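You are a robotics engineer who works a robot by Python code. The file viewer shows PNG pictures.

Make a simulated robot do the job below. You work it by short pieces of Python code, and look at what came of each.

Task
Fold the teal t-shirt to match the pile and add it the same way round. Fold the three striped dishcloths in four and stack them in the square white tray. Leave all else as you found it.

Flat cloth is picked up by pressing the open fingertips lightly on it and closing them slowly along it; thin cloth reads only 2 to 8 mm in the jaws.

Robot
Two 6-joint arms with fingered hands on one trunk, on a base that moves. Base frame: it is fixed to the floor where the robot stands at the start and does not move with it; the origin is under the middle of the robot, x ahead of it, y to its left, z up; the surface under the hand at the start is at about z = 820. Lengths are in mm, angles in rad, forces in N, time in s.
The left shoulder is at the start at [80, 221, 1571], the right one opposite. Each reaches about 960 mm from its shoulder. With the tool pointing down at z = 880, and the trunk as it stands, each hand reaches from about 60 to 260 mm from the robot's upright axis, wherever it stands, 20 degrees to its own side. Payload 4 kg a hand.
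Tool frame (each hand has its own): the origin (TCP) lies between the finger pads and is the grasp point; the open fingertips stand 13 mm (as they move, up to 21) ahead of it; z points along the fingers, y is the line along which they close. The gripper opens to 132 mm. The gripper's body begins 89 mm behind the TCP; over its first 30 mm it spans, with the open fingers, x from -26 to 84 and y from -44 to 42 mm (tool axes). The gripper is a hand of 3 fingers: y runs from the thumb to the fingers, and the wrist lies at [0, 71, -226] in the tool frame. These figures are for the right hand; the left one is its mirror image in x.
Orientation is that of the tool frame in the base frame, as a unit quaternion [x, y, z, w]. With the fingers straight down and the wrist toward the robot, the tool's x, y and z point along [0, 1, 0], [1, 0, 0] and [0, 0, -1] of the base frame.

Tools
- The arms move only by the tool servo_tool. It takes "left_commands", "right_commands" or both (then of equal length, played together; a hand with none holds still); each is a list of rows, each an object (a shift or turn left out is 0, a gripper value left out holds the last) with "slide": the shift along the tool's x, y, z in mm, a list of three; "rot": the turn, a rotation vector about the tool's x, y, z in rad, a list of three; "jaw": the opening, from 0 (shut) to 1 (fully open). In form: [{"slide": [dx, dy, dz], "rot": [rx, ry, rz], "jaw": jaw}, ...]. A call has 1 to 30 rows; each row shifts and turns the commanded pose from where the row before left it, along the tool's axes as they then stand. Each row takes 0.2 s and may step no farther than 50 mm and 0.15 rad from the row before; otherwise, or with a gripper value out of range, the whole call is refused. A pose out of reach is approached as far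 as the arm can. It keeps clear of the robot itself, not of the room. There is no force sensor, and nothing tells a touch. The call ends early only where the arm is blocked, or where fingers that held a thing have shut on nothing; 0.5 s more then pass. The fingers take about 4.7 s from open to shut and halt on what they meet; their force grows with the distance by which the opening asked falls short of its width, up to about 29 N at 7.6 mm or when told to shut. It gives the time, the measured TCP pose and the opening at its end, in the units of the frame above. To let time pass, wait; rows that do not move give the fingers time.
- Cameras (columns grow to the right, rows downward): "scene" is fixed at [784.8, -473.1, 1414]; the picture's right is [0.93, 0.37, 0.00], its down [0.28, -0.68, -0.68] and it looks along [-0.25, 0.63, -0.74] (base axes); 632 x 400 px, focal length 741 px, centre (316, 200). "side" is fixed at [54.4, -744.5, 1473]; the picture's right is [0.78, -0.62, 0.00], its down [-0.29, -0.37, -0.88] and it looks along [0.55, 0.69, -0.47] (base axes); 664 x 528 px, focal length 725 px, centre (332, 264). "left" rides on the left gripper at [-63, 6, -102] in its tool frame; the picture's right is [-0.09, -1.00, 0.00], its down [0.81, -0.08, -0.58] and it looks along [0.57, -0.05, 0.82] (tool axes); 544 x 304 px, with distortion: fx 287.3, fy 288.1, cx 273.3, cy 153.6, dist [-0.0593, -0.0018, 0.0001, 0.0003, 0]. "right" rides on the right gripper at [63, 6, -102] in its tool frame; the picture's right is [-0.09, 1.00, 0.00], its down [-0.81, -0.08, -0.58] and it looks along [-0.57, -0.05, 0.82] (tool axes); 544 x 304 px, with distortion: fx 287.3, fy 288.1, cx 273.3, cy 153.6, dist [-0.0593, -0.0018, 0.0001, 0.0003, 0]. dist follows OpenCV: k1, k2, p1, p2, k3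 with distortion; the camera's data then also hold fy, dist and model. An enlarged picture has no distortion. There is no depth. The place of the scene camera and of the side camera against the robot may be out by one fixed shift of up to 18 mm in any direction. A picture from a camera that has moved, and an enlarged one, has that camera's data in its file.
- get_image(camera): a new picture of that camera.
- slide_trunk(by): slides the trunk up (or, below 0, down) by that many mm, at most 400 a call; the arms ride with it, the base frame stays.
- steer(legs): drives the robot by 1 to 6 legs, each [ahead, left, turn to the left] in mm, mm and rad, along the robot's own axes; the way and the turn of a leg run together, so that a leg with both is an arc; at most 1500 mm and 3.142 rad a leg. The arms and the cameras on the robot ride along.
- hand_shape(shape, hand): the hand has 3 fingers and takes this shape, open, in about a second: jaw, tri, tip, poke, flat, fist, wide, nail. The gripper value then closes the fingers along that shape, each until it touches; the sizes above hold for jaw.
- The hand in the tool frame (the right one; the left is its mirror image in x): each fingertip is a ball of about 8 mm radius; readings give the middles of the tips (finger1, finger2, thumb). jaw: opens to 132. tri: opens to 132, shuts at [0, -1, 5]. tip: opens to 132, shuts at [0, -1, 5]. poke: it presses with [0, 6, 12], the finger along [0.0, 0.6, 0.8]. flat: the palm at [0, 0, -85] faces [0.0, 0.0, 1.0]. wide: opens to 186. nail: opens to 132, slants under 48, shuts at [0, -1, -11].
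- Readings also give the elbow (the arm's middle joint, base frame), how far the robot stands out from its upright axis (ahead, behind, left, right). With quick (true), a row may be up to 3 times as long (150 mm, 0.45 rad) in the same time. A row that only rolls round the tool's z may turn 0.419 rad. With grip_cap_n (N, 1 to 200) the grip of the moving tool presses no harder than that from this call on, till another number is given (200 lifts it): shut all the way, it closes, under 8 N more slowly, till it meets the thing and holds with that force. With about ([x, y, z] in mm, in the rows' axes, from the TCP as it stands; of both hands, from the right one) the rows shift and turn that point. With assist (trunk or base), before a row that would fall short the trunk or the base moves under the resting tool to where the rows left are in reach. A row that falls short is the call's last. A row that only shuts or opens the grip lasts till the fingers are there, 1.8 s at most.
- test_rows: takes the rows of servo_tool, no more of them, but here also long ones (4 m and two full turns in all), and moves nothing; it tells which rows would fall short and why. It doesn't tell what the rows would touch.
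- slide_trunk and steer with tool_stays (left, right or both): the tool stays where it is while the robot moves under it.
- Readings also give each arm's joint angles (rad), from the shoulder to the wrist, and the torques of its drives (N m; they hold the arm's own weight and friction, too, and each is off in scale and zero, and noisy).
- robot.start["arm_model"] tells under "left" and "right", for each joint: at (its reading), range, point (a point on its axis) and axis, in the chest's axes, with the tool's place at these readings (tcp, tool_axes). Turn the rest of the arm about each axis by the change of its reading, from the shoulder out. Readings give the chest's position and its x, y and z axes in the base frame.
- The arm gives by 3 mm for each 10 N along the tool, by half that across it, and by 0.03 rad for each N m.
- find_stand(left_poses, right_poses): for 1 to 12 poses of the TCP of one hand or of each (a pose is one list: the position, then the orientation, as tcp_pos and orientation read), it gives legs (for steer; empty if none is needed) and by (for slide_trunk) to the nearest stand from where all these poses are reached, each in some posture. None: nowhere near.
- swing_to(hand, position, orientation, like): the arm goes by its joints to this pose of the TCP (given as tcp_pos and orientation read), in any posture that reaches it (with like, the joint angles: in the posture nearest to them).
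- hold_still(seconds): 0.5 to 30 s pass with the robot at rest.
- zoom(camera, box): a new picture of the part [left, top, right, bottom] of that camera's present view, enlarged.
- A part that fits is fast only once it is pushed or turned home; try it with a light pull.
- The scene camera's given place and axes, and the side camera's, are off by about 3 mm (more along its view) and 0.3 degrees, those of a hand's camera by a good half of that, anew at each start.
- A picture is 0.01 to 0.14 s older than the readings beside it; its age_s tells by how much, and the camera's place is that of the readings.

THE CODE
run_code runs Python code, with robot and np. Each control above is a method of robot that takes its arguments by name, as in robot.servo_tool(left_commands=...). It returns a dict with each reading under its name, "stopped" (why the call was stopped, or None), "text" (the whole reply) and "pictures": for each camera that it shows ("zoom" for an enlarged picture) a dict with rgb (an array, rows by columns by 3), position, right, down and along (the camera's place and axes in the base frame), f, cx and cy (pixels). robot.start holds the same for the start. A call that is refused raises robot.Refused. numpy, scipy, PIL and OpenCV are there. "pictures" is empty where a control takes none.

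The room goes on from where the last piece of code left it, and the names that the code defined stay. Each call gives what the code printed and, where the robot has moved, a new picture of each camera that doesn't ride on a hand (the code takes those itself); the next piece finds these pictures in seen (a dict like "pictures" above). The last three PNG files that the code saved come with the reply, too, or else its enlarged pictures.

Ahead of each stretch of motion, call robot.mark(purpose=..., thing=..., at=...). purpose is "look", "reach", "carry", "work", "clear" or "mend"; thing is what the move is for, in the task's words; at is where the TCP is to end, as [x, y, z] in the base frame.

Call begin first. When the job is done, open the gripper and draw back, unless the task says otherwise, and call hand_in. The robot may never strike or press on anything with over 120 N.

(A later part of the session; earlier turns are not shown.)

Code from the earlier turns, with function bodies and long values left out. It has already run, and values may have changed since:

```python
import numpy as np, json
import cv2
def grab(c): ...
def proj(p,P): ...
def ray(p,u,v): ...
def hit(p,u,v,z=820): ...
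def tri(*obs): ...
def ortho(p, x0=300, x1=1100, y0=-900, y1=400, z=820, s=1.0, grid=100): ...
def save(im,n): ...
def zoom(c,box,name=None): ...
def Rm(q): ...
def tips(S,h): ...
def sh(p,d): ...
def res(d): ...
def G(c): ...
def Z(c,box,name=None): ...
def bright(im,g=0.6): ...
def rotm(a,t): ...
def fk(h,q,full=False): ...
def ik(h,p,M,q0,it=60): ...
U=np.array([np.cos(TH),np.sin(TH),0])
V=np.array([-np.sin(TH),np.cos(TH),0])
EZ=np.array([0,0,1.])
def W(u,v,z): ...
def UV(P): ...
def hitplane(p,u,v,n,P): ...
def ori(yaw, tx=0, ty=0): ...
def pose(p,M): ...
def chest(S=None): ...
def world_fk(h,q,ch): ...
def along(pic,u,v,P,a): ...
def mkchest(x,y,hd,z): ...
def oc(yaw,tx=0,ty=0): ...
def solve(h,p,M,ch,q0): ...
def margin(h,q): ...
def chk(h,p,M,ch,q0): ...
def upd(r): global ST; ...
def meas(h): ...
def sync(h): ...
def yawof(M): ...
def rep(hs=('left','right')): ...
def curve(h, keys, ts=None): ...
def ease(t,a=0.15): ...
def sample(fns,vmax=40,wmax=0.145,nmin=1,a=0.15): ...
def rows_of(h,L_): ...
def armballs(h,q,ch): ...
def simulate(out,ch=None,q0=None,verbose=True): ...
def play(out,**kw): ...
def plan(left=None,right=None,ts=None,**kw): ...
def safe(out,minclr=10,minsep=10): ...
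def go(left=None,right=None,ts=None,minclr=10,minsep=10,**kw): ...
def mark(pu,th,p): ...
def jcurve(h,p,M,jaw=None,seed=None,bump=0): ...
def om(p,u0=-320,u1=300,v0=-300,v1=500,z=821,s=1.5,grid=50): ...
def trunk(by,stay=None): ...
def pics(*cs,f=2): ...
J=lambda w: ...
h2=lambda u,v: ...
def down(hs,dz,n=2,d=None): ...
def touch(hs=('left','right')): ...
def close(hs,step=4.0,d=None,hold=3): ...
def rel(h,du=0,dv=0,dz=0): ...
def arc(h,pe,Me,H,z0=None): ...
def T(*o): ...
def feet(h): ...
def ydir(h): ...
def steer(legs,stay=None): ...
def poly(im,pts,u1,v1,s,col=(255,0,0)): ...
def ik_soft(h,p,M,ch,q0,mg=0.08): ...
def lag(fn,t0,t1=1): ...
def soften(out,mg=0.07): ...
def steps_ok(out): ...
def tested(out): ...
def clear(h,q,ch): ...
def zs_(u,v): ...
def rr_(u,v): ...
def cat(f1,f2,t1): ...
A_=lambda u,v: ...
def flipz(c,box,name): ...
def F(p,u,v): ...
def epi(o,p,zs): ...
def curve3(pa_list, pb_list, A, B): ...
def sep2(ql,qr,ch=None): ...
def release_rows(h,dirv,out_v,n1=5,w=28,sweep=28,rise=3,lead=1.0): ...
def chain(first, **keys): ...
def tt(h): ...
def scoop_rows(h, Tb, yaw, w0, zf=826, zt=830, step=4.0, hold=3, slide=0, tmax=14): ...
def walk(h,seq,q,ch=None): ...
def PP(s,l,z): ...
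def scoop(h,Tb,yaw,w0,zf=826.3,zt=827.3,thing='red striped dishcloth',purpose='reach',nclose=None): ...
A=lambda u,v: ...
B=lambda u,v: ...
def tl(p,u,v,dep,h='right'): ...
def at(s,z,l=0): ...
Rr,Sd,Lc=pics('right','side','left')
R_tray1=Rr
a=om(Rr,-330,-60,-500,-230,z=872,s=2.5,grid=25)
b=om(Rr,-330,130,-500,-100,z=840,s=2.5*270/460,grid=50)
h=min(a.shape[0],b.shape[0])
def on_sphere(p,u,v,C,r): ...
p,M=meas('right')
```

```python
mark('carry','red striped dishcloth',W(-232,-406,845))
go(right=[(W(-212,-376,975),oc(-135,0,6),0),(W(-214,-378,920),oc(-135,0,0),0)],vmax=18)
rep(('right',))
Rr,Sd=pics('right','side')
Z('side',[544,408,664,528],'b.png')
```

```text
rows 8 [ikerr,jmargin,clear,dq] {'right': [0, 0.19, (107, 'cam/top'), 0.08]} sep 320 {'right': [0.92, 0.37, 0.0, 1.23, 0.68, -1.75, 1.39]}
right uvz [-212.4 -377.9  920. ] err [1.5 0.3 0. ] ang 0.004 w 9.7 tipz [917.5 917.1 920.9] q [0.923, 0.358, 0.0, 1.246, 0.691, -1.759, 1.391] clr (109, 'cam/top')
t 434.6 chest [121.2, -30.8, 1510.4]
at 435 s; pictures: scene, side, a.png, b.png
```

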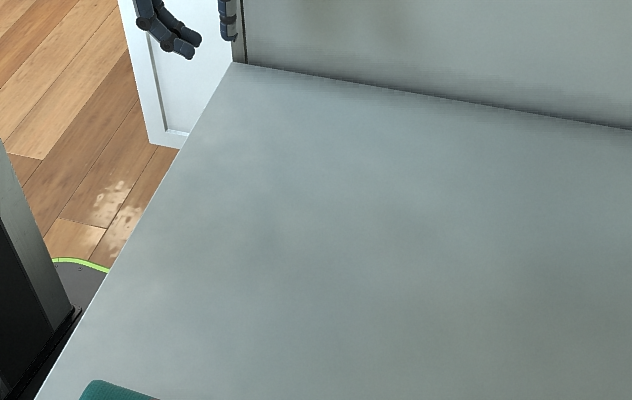

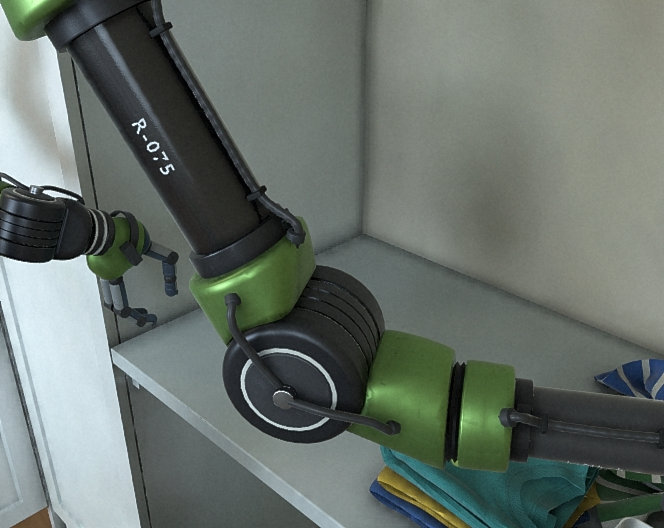

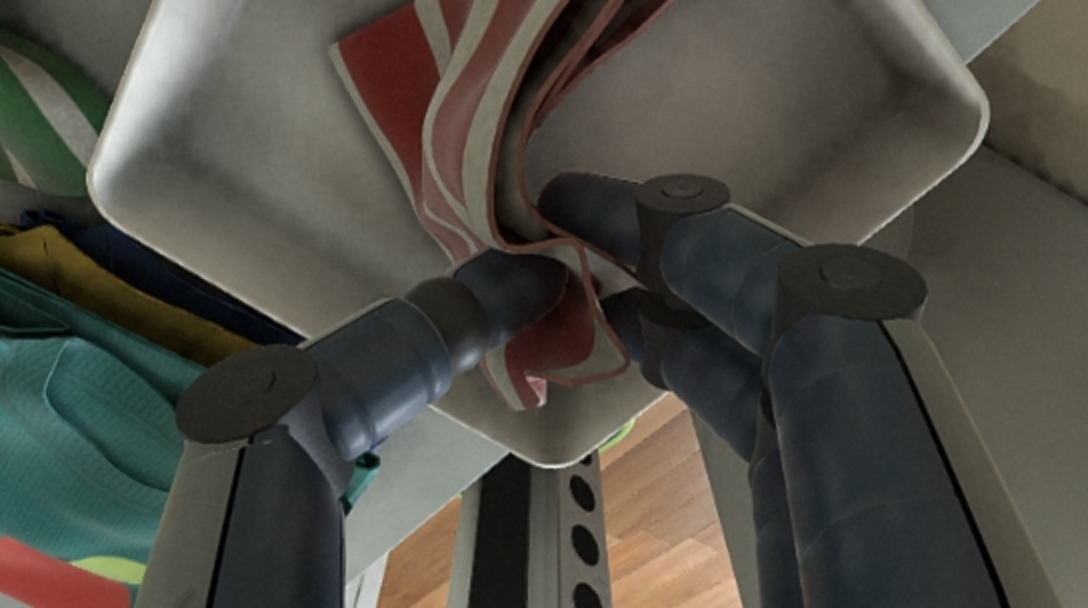

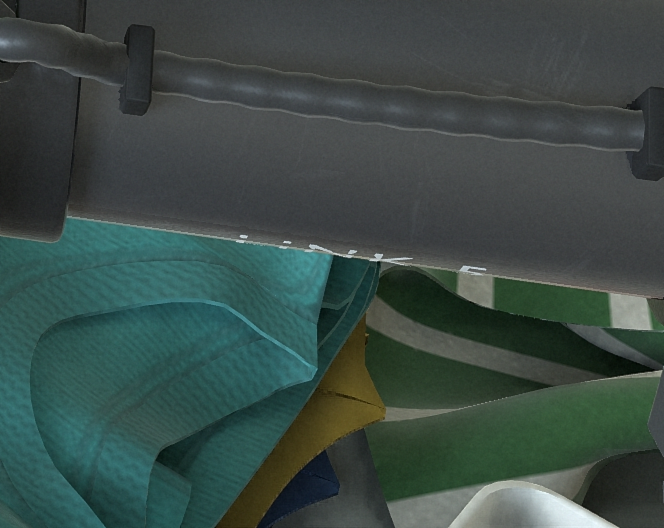

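```python
R_tray2=Rr
print('tip',UV(hit(Rr,*h2(330,45),z=828)))
for z in (866,869,872,875):
    print(z,[UV(hit(R_tray1,*h2(*a),z=z))[:2].tolist() for a in[(308,205),(855,162),(592,431)]],[UV(hit(Rr,*h2(*a),z=z))[:2].tolist() for a in[(87,185),(990,113),(553,469)]])
a=om(Rr,-330,-60,-500,-230,z=872,s=2.3,grid=25);b=om(Rr,-330,-60,-500,-230,z=824,s=2.3,grid=25)
save(np.hstack([a,b]),'a.png')
```

```text
tip [-139.8 -355.2  828. ]
866 [[-107.9, -286.2], [-294.3, -470.4], [-295.1, -282.8]] [[-105.4, -287.0], [-293.9, -471.7], [-295.6, -280.4]]
869 [[-108.6, -287.4], [-293.0, -469.6], [-293.8, -284.0]] [[-106.7, -289.7], [-291.6, -470.9], [-293.2, -283.2]]
872 [[-109.3, -288.7], [-291.7, -468.8], [-292.5, -285.3]] [[-108.0, -292.3], [-289.2, -470.0], [-290.8, -286.0]]
875 [[-110.0, -289.9], [-290.4, -468.0], [-291.2, -286.5]] [[-109.3, -295.0], [-286.9, -469.1], [-288.5, -288.8]]
at 435 s; pictures: a.png
```

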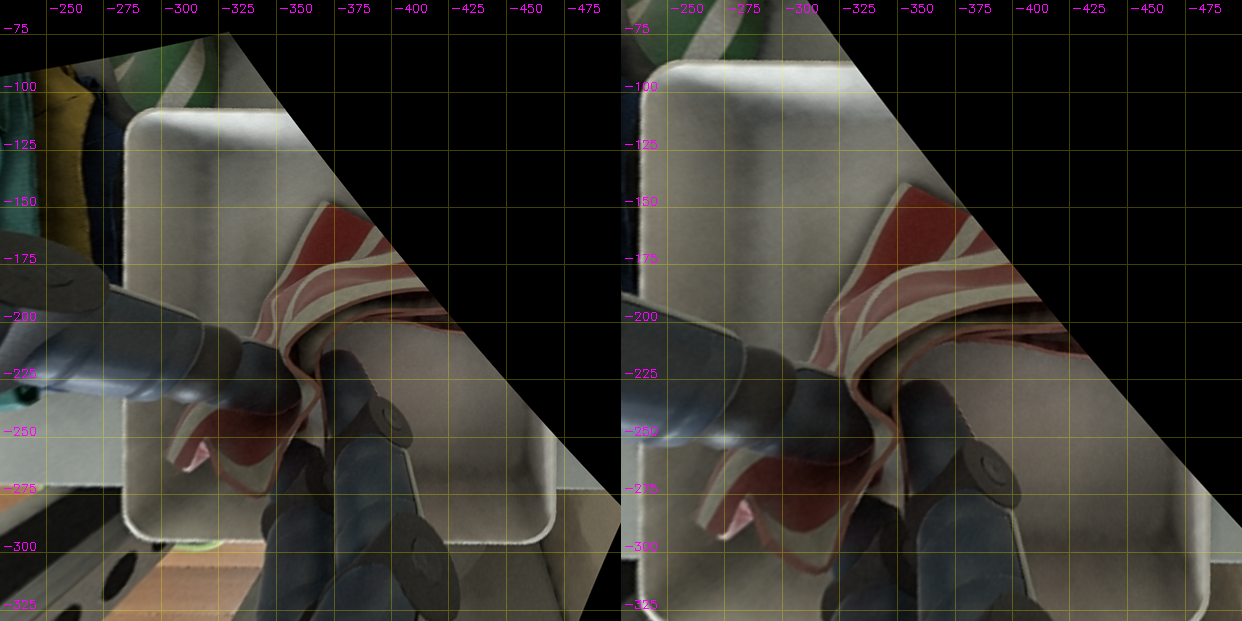

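```python
go(right=[(W(-219,-392,893),oc(-128,-2,0),0),(W(-224,-401,868),oc(-122,-5,0),0)],vmax=14)
rep(('right',))
Rr,=pics('right')
a=om(Rr,-330,-60,-500,-230,z=869,s=2.3,grid=25);b=om(Rr,-330,-60,-500,-230,z=828,s=2.3,grid=25)
save(np.hstack([a,b]),'b.png')
```

```text
rows 5 [ikerr,jmargin,clear,dq] {'right': [0, 0.26, (55, 'cam/top'), 0.08]} sep 360 {'right': [0.91, 0.46, 0.0, 0.94, 0.54, -1.69, 1.08]}
right uvz [-222.3 -401.4  868.1] err [ 1.8 -0.2  0.1] ang 0.005 w 9.5 tipz [865.7 865.9 868.5] q [0.915, 0.454, 0.0, 0.963, 0.539, -1.703, 1.086] clr (57, 'cam/top')
t 436.2 chest [121.4, -31.1, 1510.4]
at 436 s; pictures: scene, side, a.png, b.png
```

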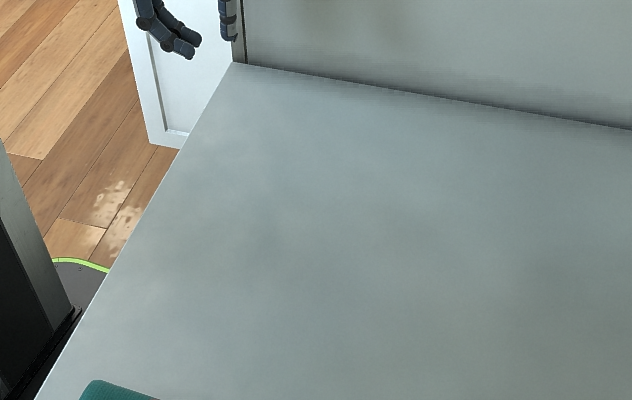

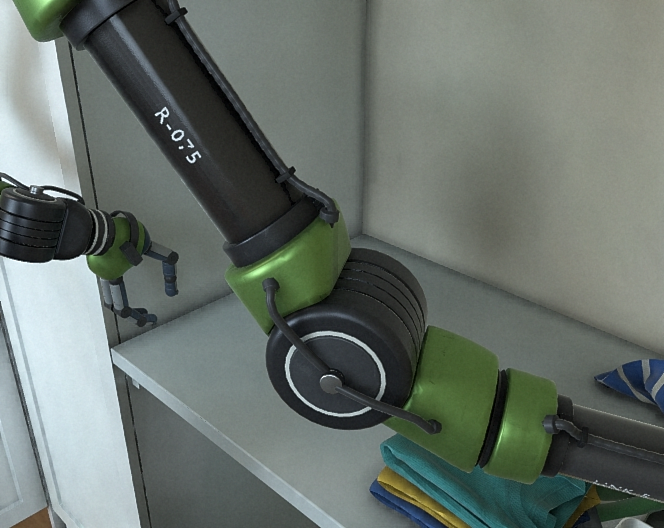

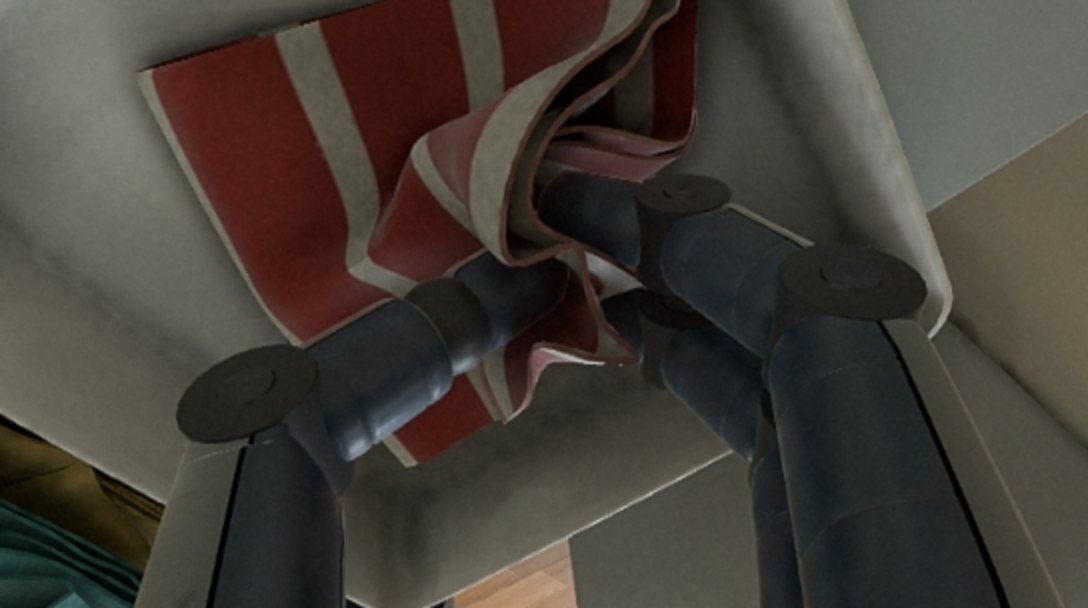

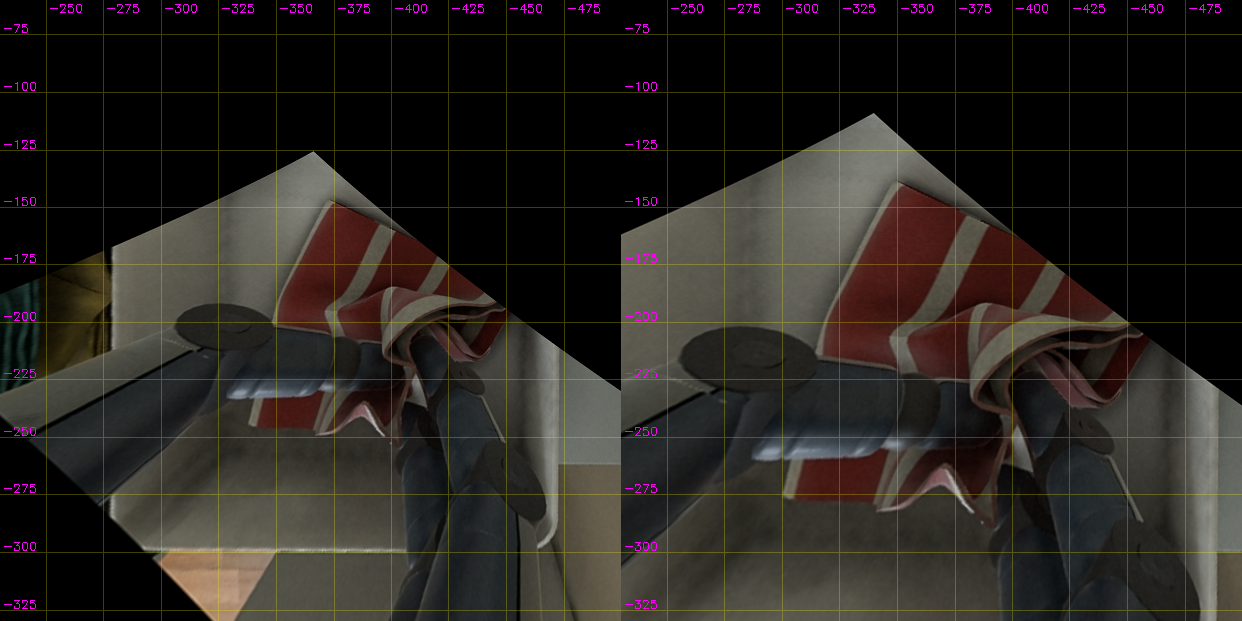

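```python
mark('mend','red striped dishcloth',W(-189,-362,938))
out=plan(right=[(W(-212,-385,915),oc(-120,-2,0),0),(W(-200,-372,940),oc(-113,0,0),0),(W(-189,-362,938),oc(-108,0,0),0)],vmax=18)
if safe(out): play(out)
rep(('right',))
Rr,=pics('right')
a=om(Rr,-330,-60,-500,-230,z=869,s=2.3,grid=25);b=om(Rr,-330,-60,-500,-230,z=835,s=2.3,grid=25)
save(np.hstack([a,b]),'b.png')
```

```text
rows 8 [ikerr,jmargin,clear,dq] {'right': [0, 0.02, (62, 'cam/top'), 0.07]} sep 368 {'right': [0.83, 0.46, 0.0, 1.15, 0.6, -1.99, 1.07]}
right uvz [-188.4 -361.8  937.9] err [ 0.6  0.2 -0.1] ang 0.004 w 9.5 tipz [934.8 935.1 938.8] q [0.838, 0.447, 0.0, 1.164, 0.6, -2.0, 1.068] clr (127, 'cam/top')
t 438.5 chest [121.5, -30.8, 1510.4]
at 439 s; pictures: scene, side, a.png, b.png
```

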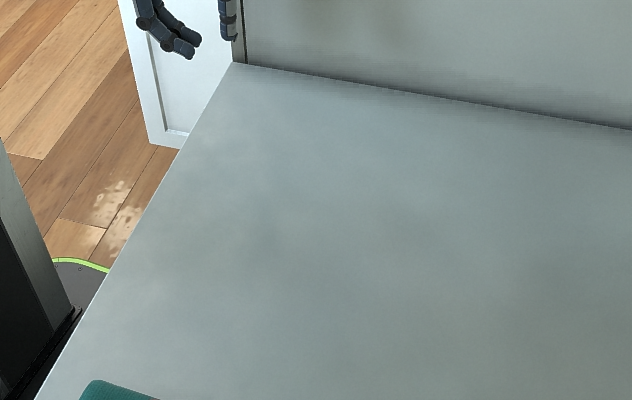

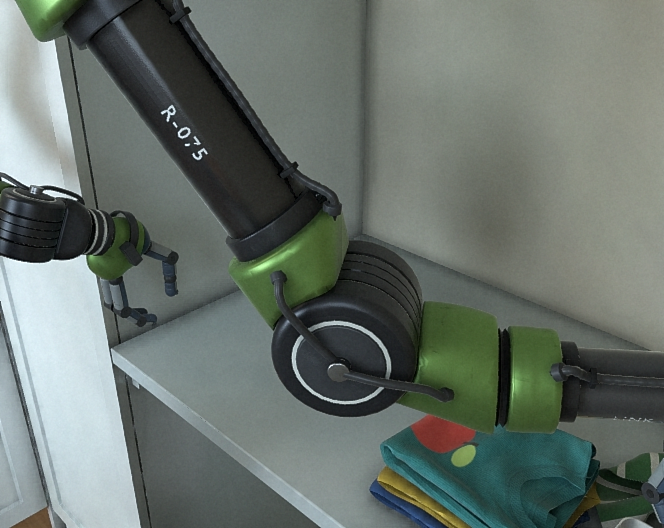

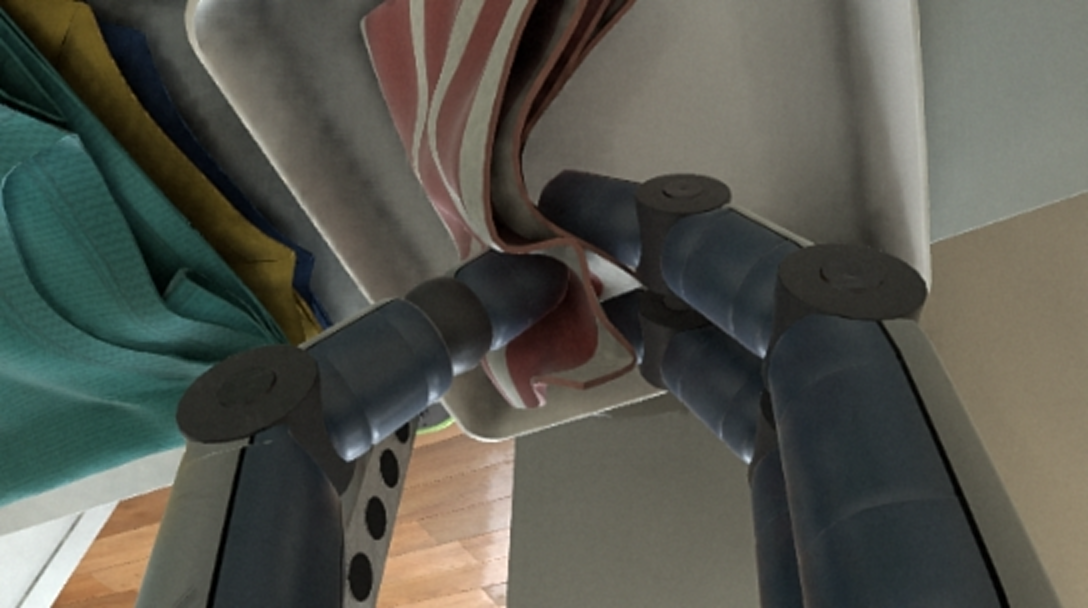

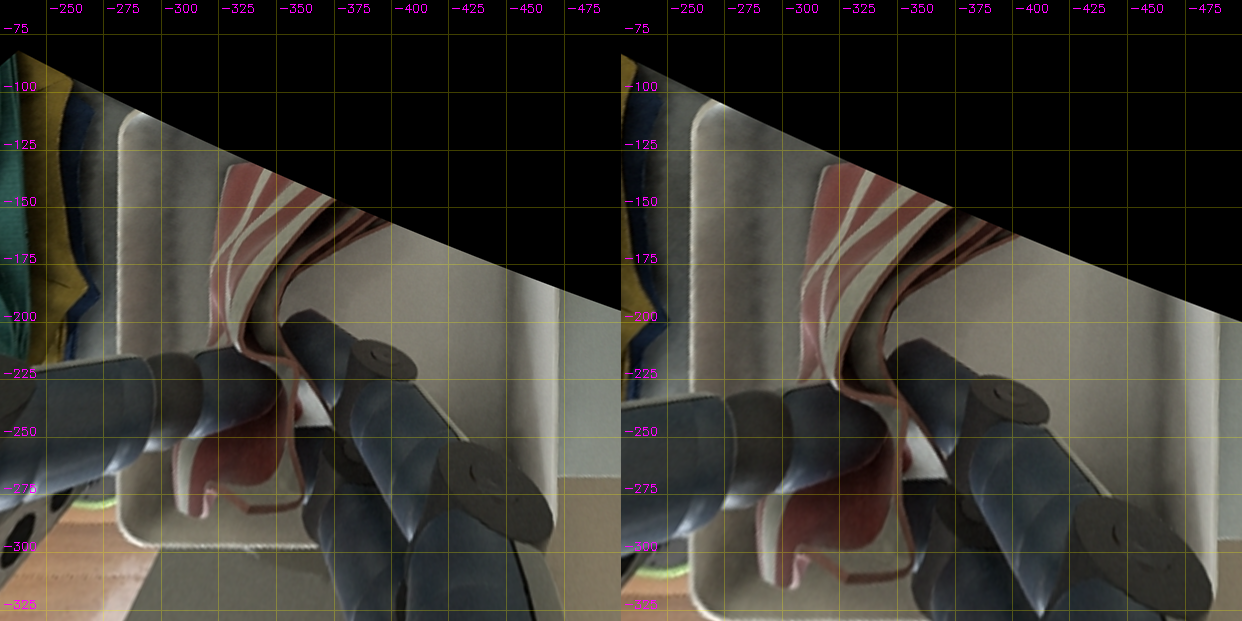

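```python
mark('carry','red striped dishcloth',W(-226,-402,845))
out=plan(right=[(W(-190,-361,916),oc(-108,0,0),0),(W(-204,-378,890),oc(-114,-2,0),0),(W(-224,-400,862),oc(-126,-6,0),0)],vmax=14)
if safe(out): play(out)
rep(('right',))
Rr,=pics('right')
a=om(Rr,-330,-60,-500,-230,z=869,s=2.3,grid=25);b=om(Rr,-330,-60,-500,-230,z=829,s=2.3,grid=25)
save(np.hstack([a,b]),'b.png')
```

```text
rows 11 [ikerr,jmargin,clear,dq] {'right': [0, 0.03, (49, 'cam/top'), 0.04]} sep 369 {'right': [0.91, 0.45, 0.0, 0.95, 0.54, -1.64, 1.14]}
right uvz [-222.7 -400.6  861.7] err [ 1.4 -0.5 -0.3] ang 0.001 w 9.2 tipz [859.9 859.7 862. ] q [0.911, 0.442, 0.0, 0.965, 0.545, -1.651, 1.143] clr (51, 'cam/top')
t 441.1 chest [121.2, -31.0, 1510.4]
at 441 s; pictures: scene, side, a.png, b.png
```

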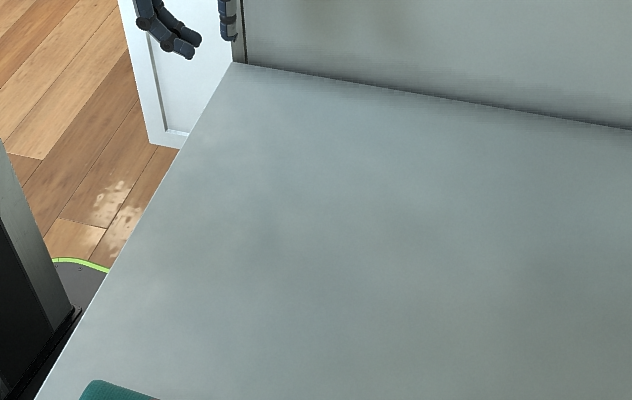

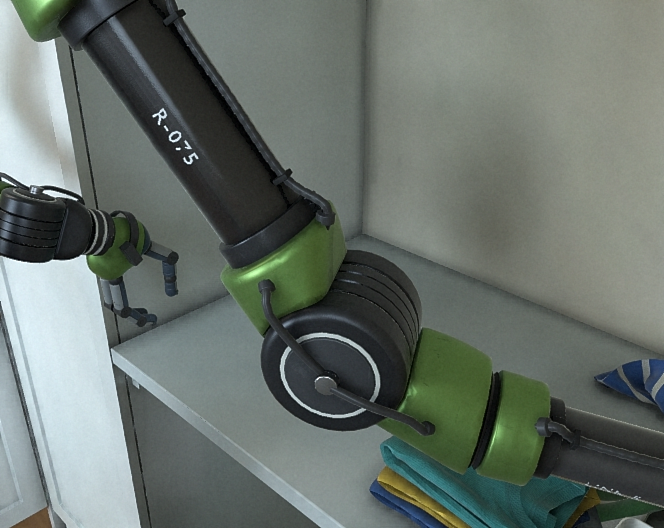

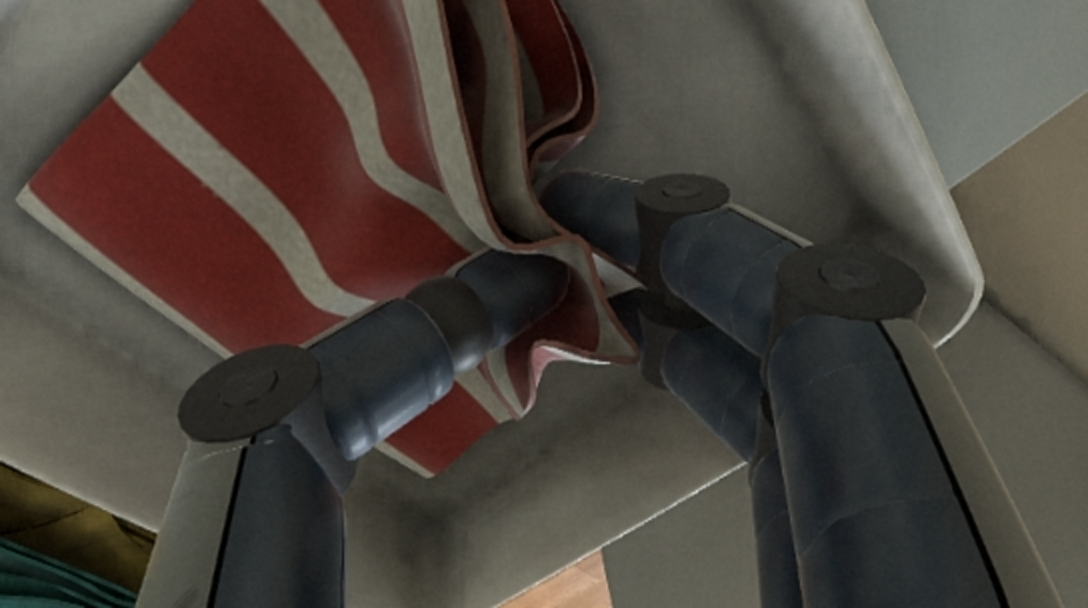

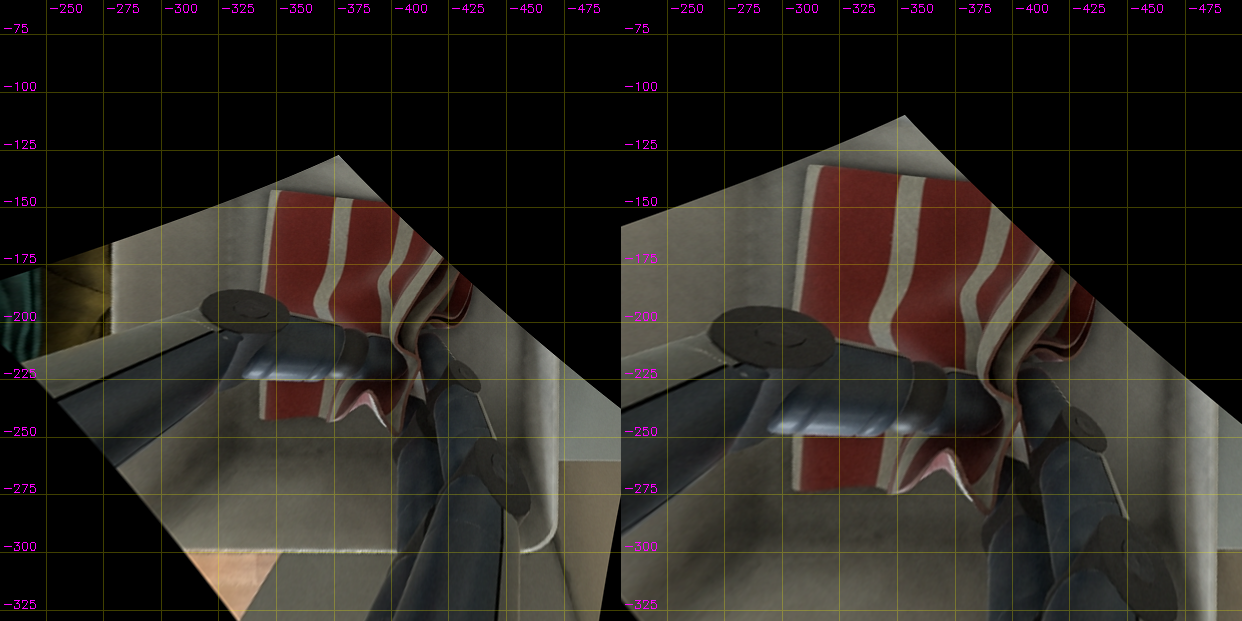

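```python
TR=dict(u0=-294,u1=-110,v0=-468,v1=-285,z=869)
def trayclr(L,h='right'):
    worst=(999,)
    for i,(p,M,j) in enumerate(L):
        w=max(j*132,0)
        S=[((s*12,w/2+8,5),9) for s in(-1,1)]+[((s*13,w/2+25,-10),12.5) for s in(-1,1)]+[((s*13,w/2+33,-26),11) for s in(-1,1)]+[((s*13,w*.4+41,-42),12) for s in(-1,1)]+[((0,-w/2-9,4),9),((0,-w/2-28,-14),12),((0,-w*.4-46,-38),14)]
        for c,r in S:
            u,v,z=UV(p+M@np.array(c,float))
            d=min(abs(u-TR['u0']),abs(TR['u1']-u),abs(v-TR['v0']),abs(TR['v1']-v))
            d=np.hypot(d,max(0,z-TR['z']))-r
            if d<worst[0]: worst=(round(float(d),1),i,c)
    return worst
M1=oc(-133,-16,0);dg=(U*np.cos(np.radians(-135))+V*np.sin(np.radians(-135)))
out=plan(right=[(W(-228,-406,852),M1,0)],vmax=6,nmin=3)
p1=out['right'][-1][0];L=out['right']
for i in range(5):
    s=(i+1)/5;L.append((p1+dg*13*s+EZ*2*s,M1,J(13+15*s)))
for a,b in[(17,6),(22,14),(26,26),(27,42),(25,60)]: L.append((p1+dg*a+EZ*b,M1,J(30)))
print(trayclr(L))
mark('clear','red striped dishcloth',L[-1][0])
if safe(out) and trayclr(L)[0]>3: play(out)
rep(('right',))
Rr,=pics('right')
b=om(Rr,-330,-60,-500,-230,z=832,s=2.3,grid=25)
save(b,'b.png')
```

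```text
(5.3, 8, (13, 40.0, -10))
rows 13 [ikerr,jmargin,clear,dq] {'right': [0, 0.31, (37, 'cam/top'), 0.07]} sep 359 {'right': [0.89, 0.39, 0.0, 1.21, 0.41, -1.7, 1.34]}
right uvz [-245.2 -423.9  911.4] err [ 0.5 -0.1 -0.6] ang 0.006 w 27.9 tipz [911.6 912.5 899.9] q [0.899, 0.377, 0.0, 1.227, 0.407, -1.703, 1.332] clr (99, 'cam/top')
t 444.3 chest [121.2, -30.7, 1510.4]
at 444 s; pictures: scene, side, a.png, b.png
```

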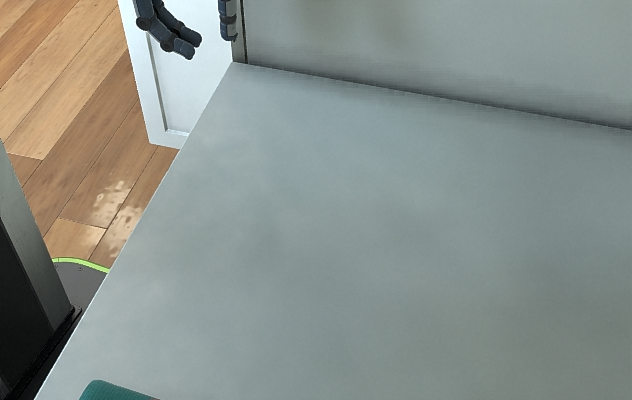

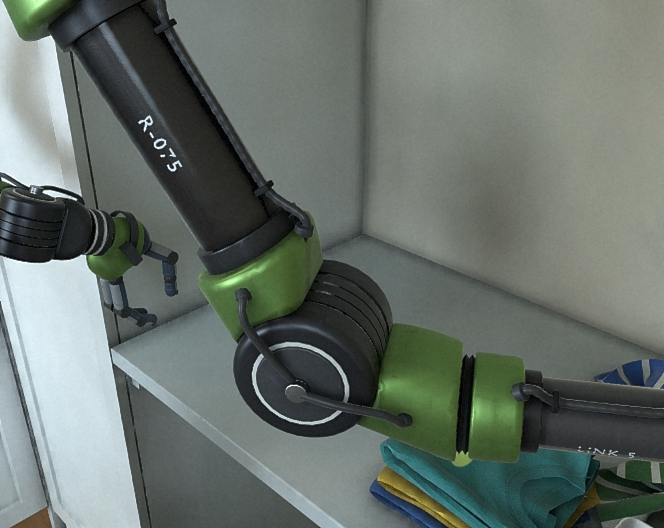

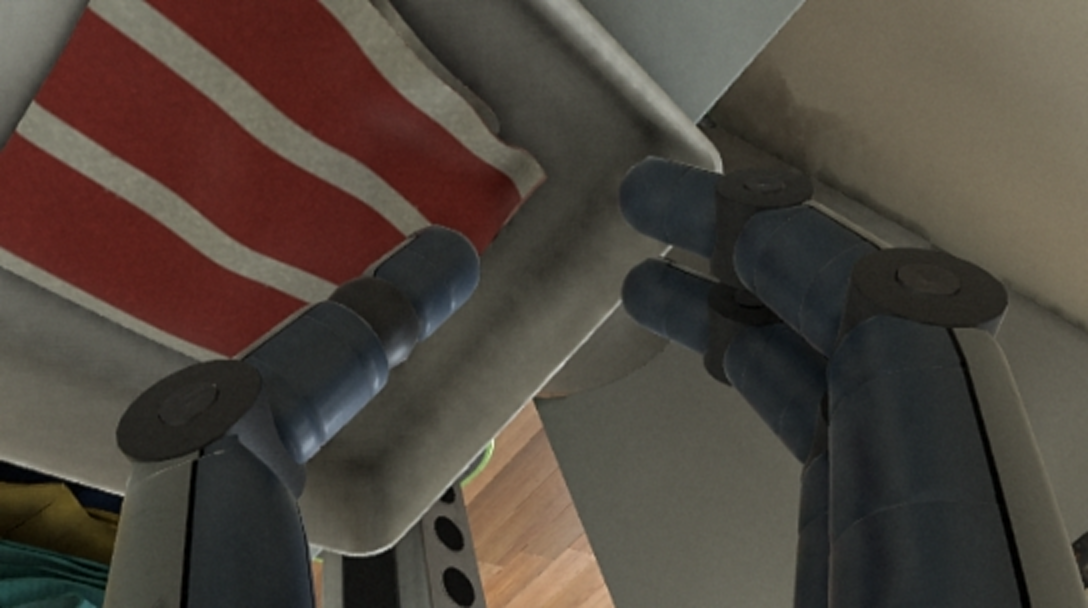

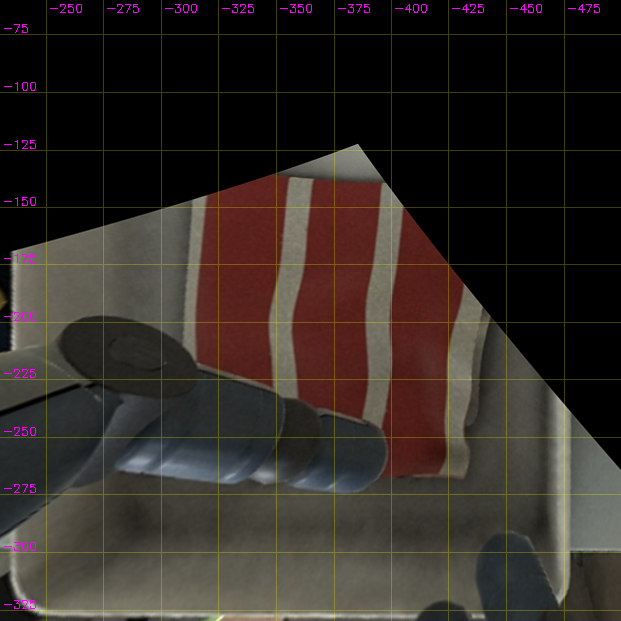

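```python
R_tray3=Rr
Z('right',[170,0,330,140],'a.png')
Z('right',[40,0,300,200],'b.png')
```

```text
at 444 s; pictures: a.png, b.png
```

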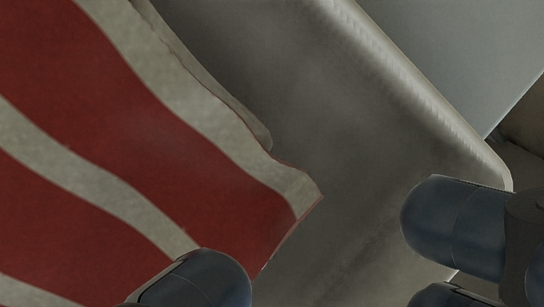

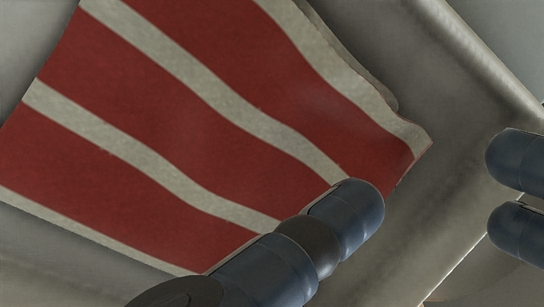

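```python
mark('reach','green striped dishcloth',W(-120,-400,985))
out=plan(right=[(W(-225,-425,950),oc(-140,-8,3),J(50)),(W(-170,-425,975),oc(-155,0,8),J(60))],vmax=28)
if safe(out): play(out)
rep(('right',))
Rr,Sd=pics('right','side')
b=om(Rr,-330,130,-500,-150,z=835,s=2,grid=25)
save(b,'c.png')
```

```text
rows 5 [ikerr,jmargin,clear,dq] {'right': [0, 0.28, (116, 'cam/top'), 0.1]} sep 359 {'right': [0.89, 0.39, 0.0, 1.35, 0.67, -1.52, 1.69]}
right uvz [-169.5 -425.8  975. ] err [ 0.6 -0.8  0. ] ang 0.005 w 58.5 tipz [971.1 968.6 969.9] q [0.894, 0.377, 0.0, 1.372, 0.677, -1.522, 1.682] clr (124, 'cam/right')
t 445.8 chest [121.4, -31.0, 1510.4]
at 446 s; pictures: scene, side, a.png, b.png, c.png
```

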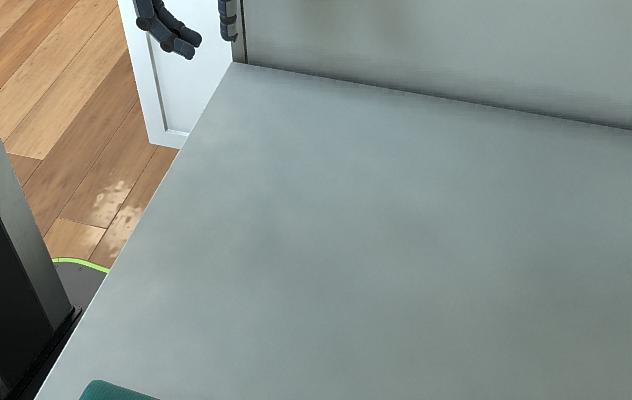

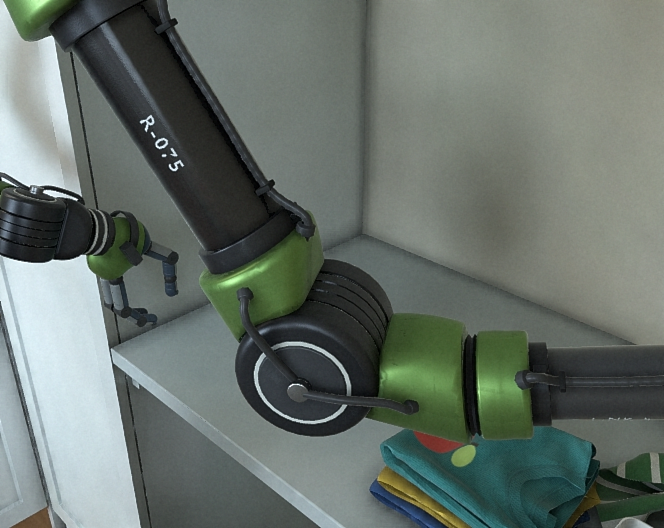

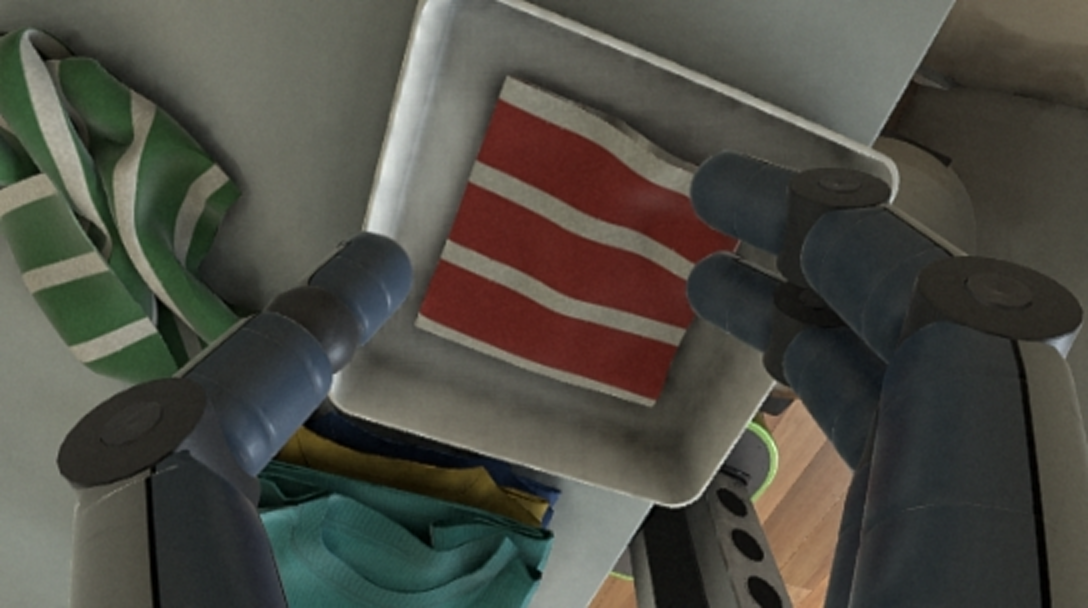

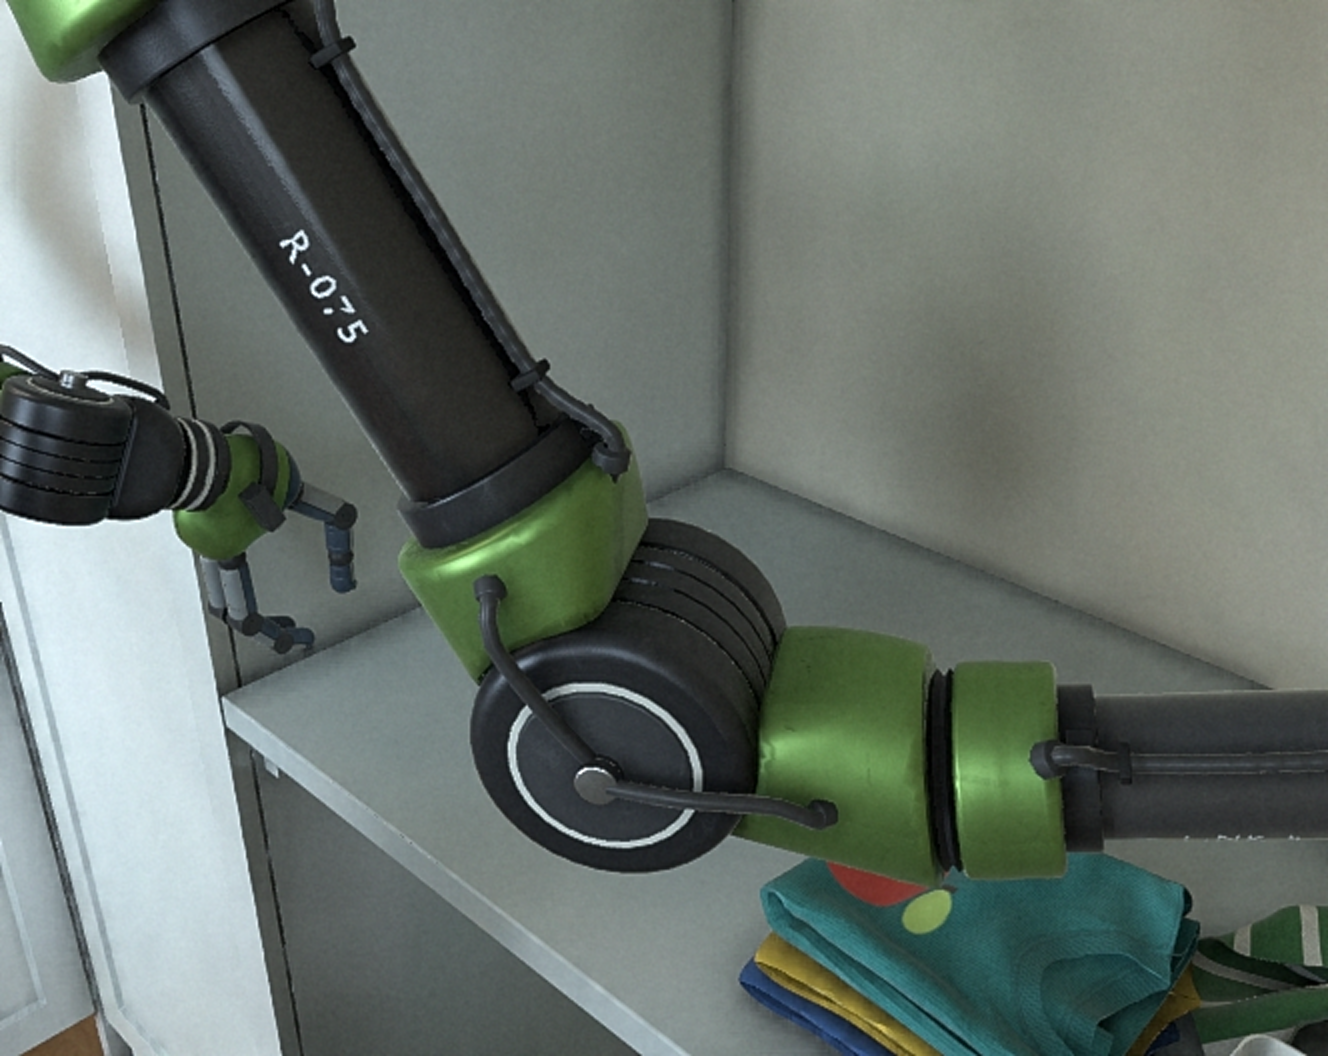

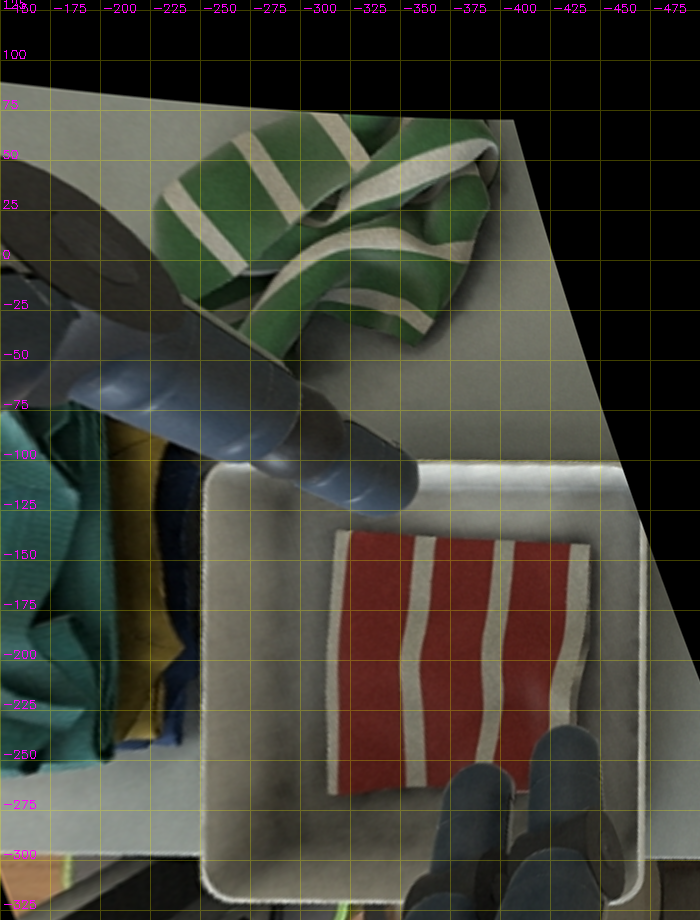

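```python
R_tray4=Rr
z1=Z('right',[230,20,400,130]);save(cv2.resize(z1['rgb'],None,fx=2,fy=2,interpolation=cv2.INTER_CUBIC),'a.png')
Zg1=Z('right',[0,0,150,200]);save(cv2.resize(Zg1['rgb'],None,fx=2,fy=2,interpolation=cv2.INTER_CUBIC),'b.png')
for nm,a,b in[('spine near',(228,361),(654,406)),('s1',(18,130),(441,261)),('s1b',(33,100),(447,241))]:
    print(nm,T((R_tray3,*h2(*a)),(Rr,*h2(*b))))
```

```text
spine near (array([-192.1, -421. ,  988.6]), [9.4, 9.4])
s1 (array([-138.5, -357.3,  835.6]), [0.8, 0.8])
s1b (array([-138.6, -367.3,  835.5]), [0.4, 0.4])
at 446 s; pictures: a.png, b.png
```

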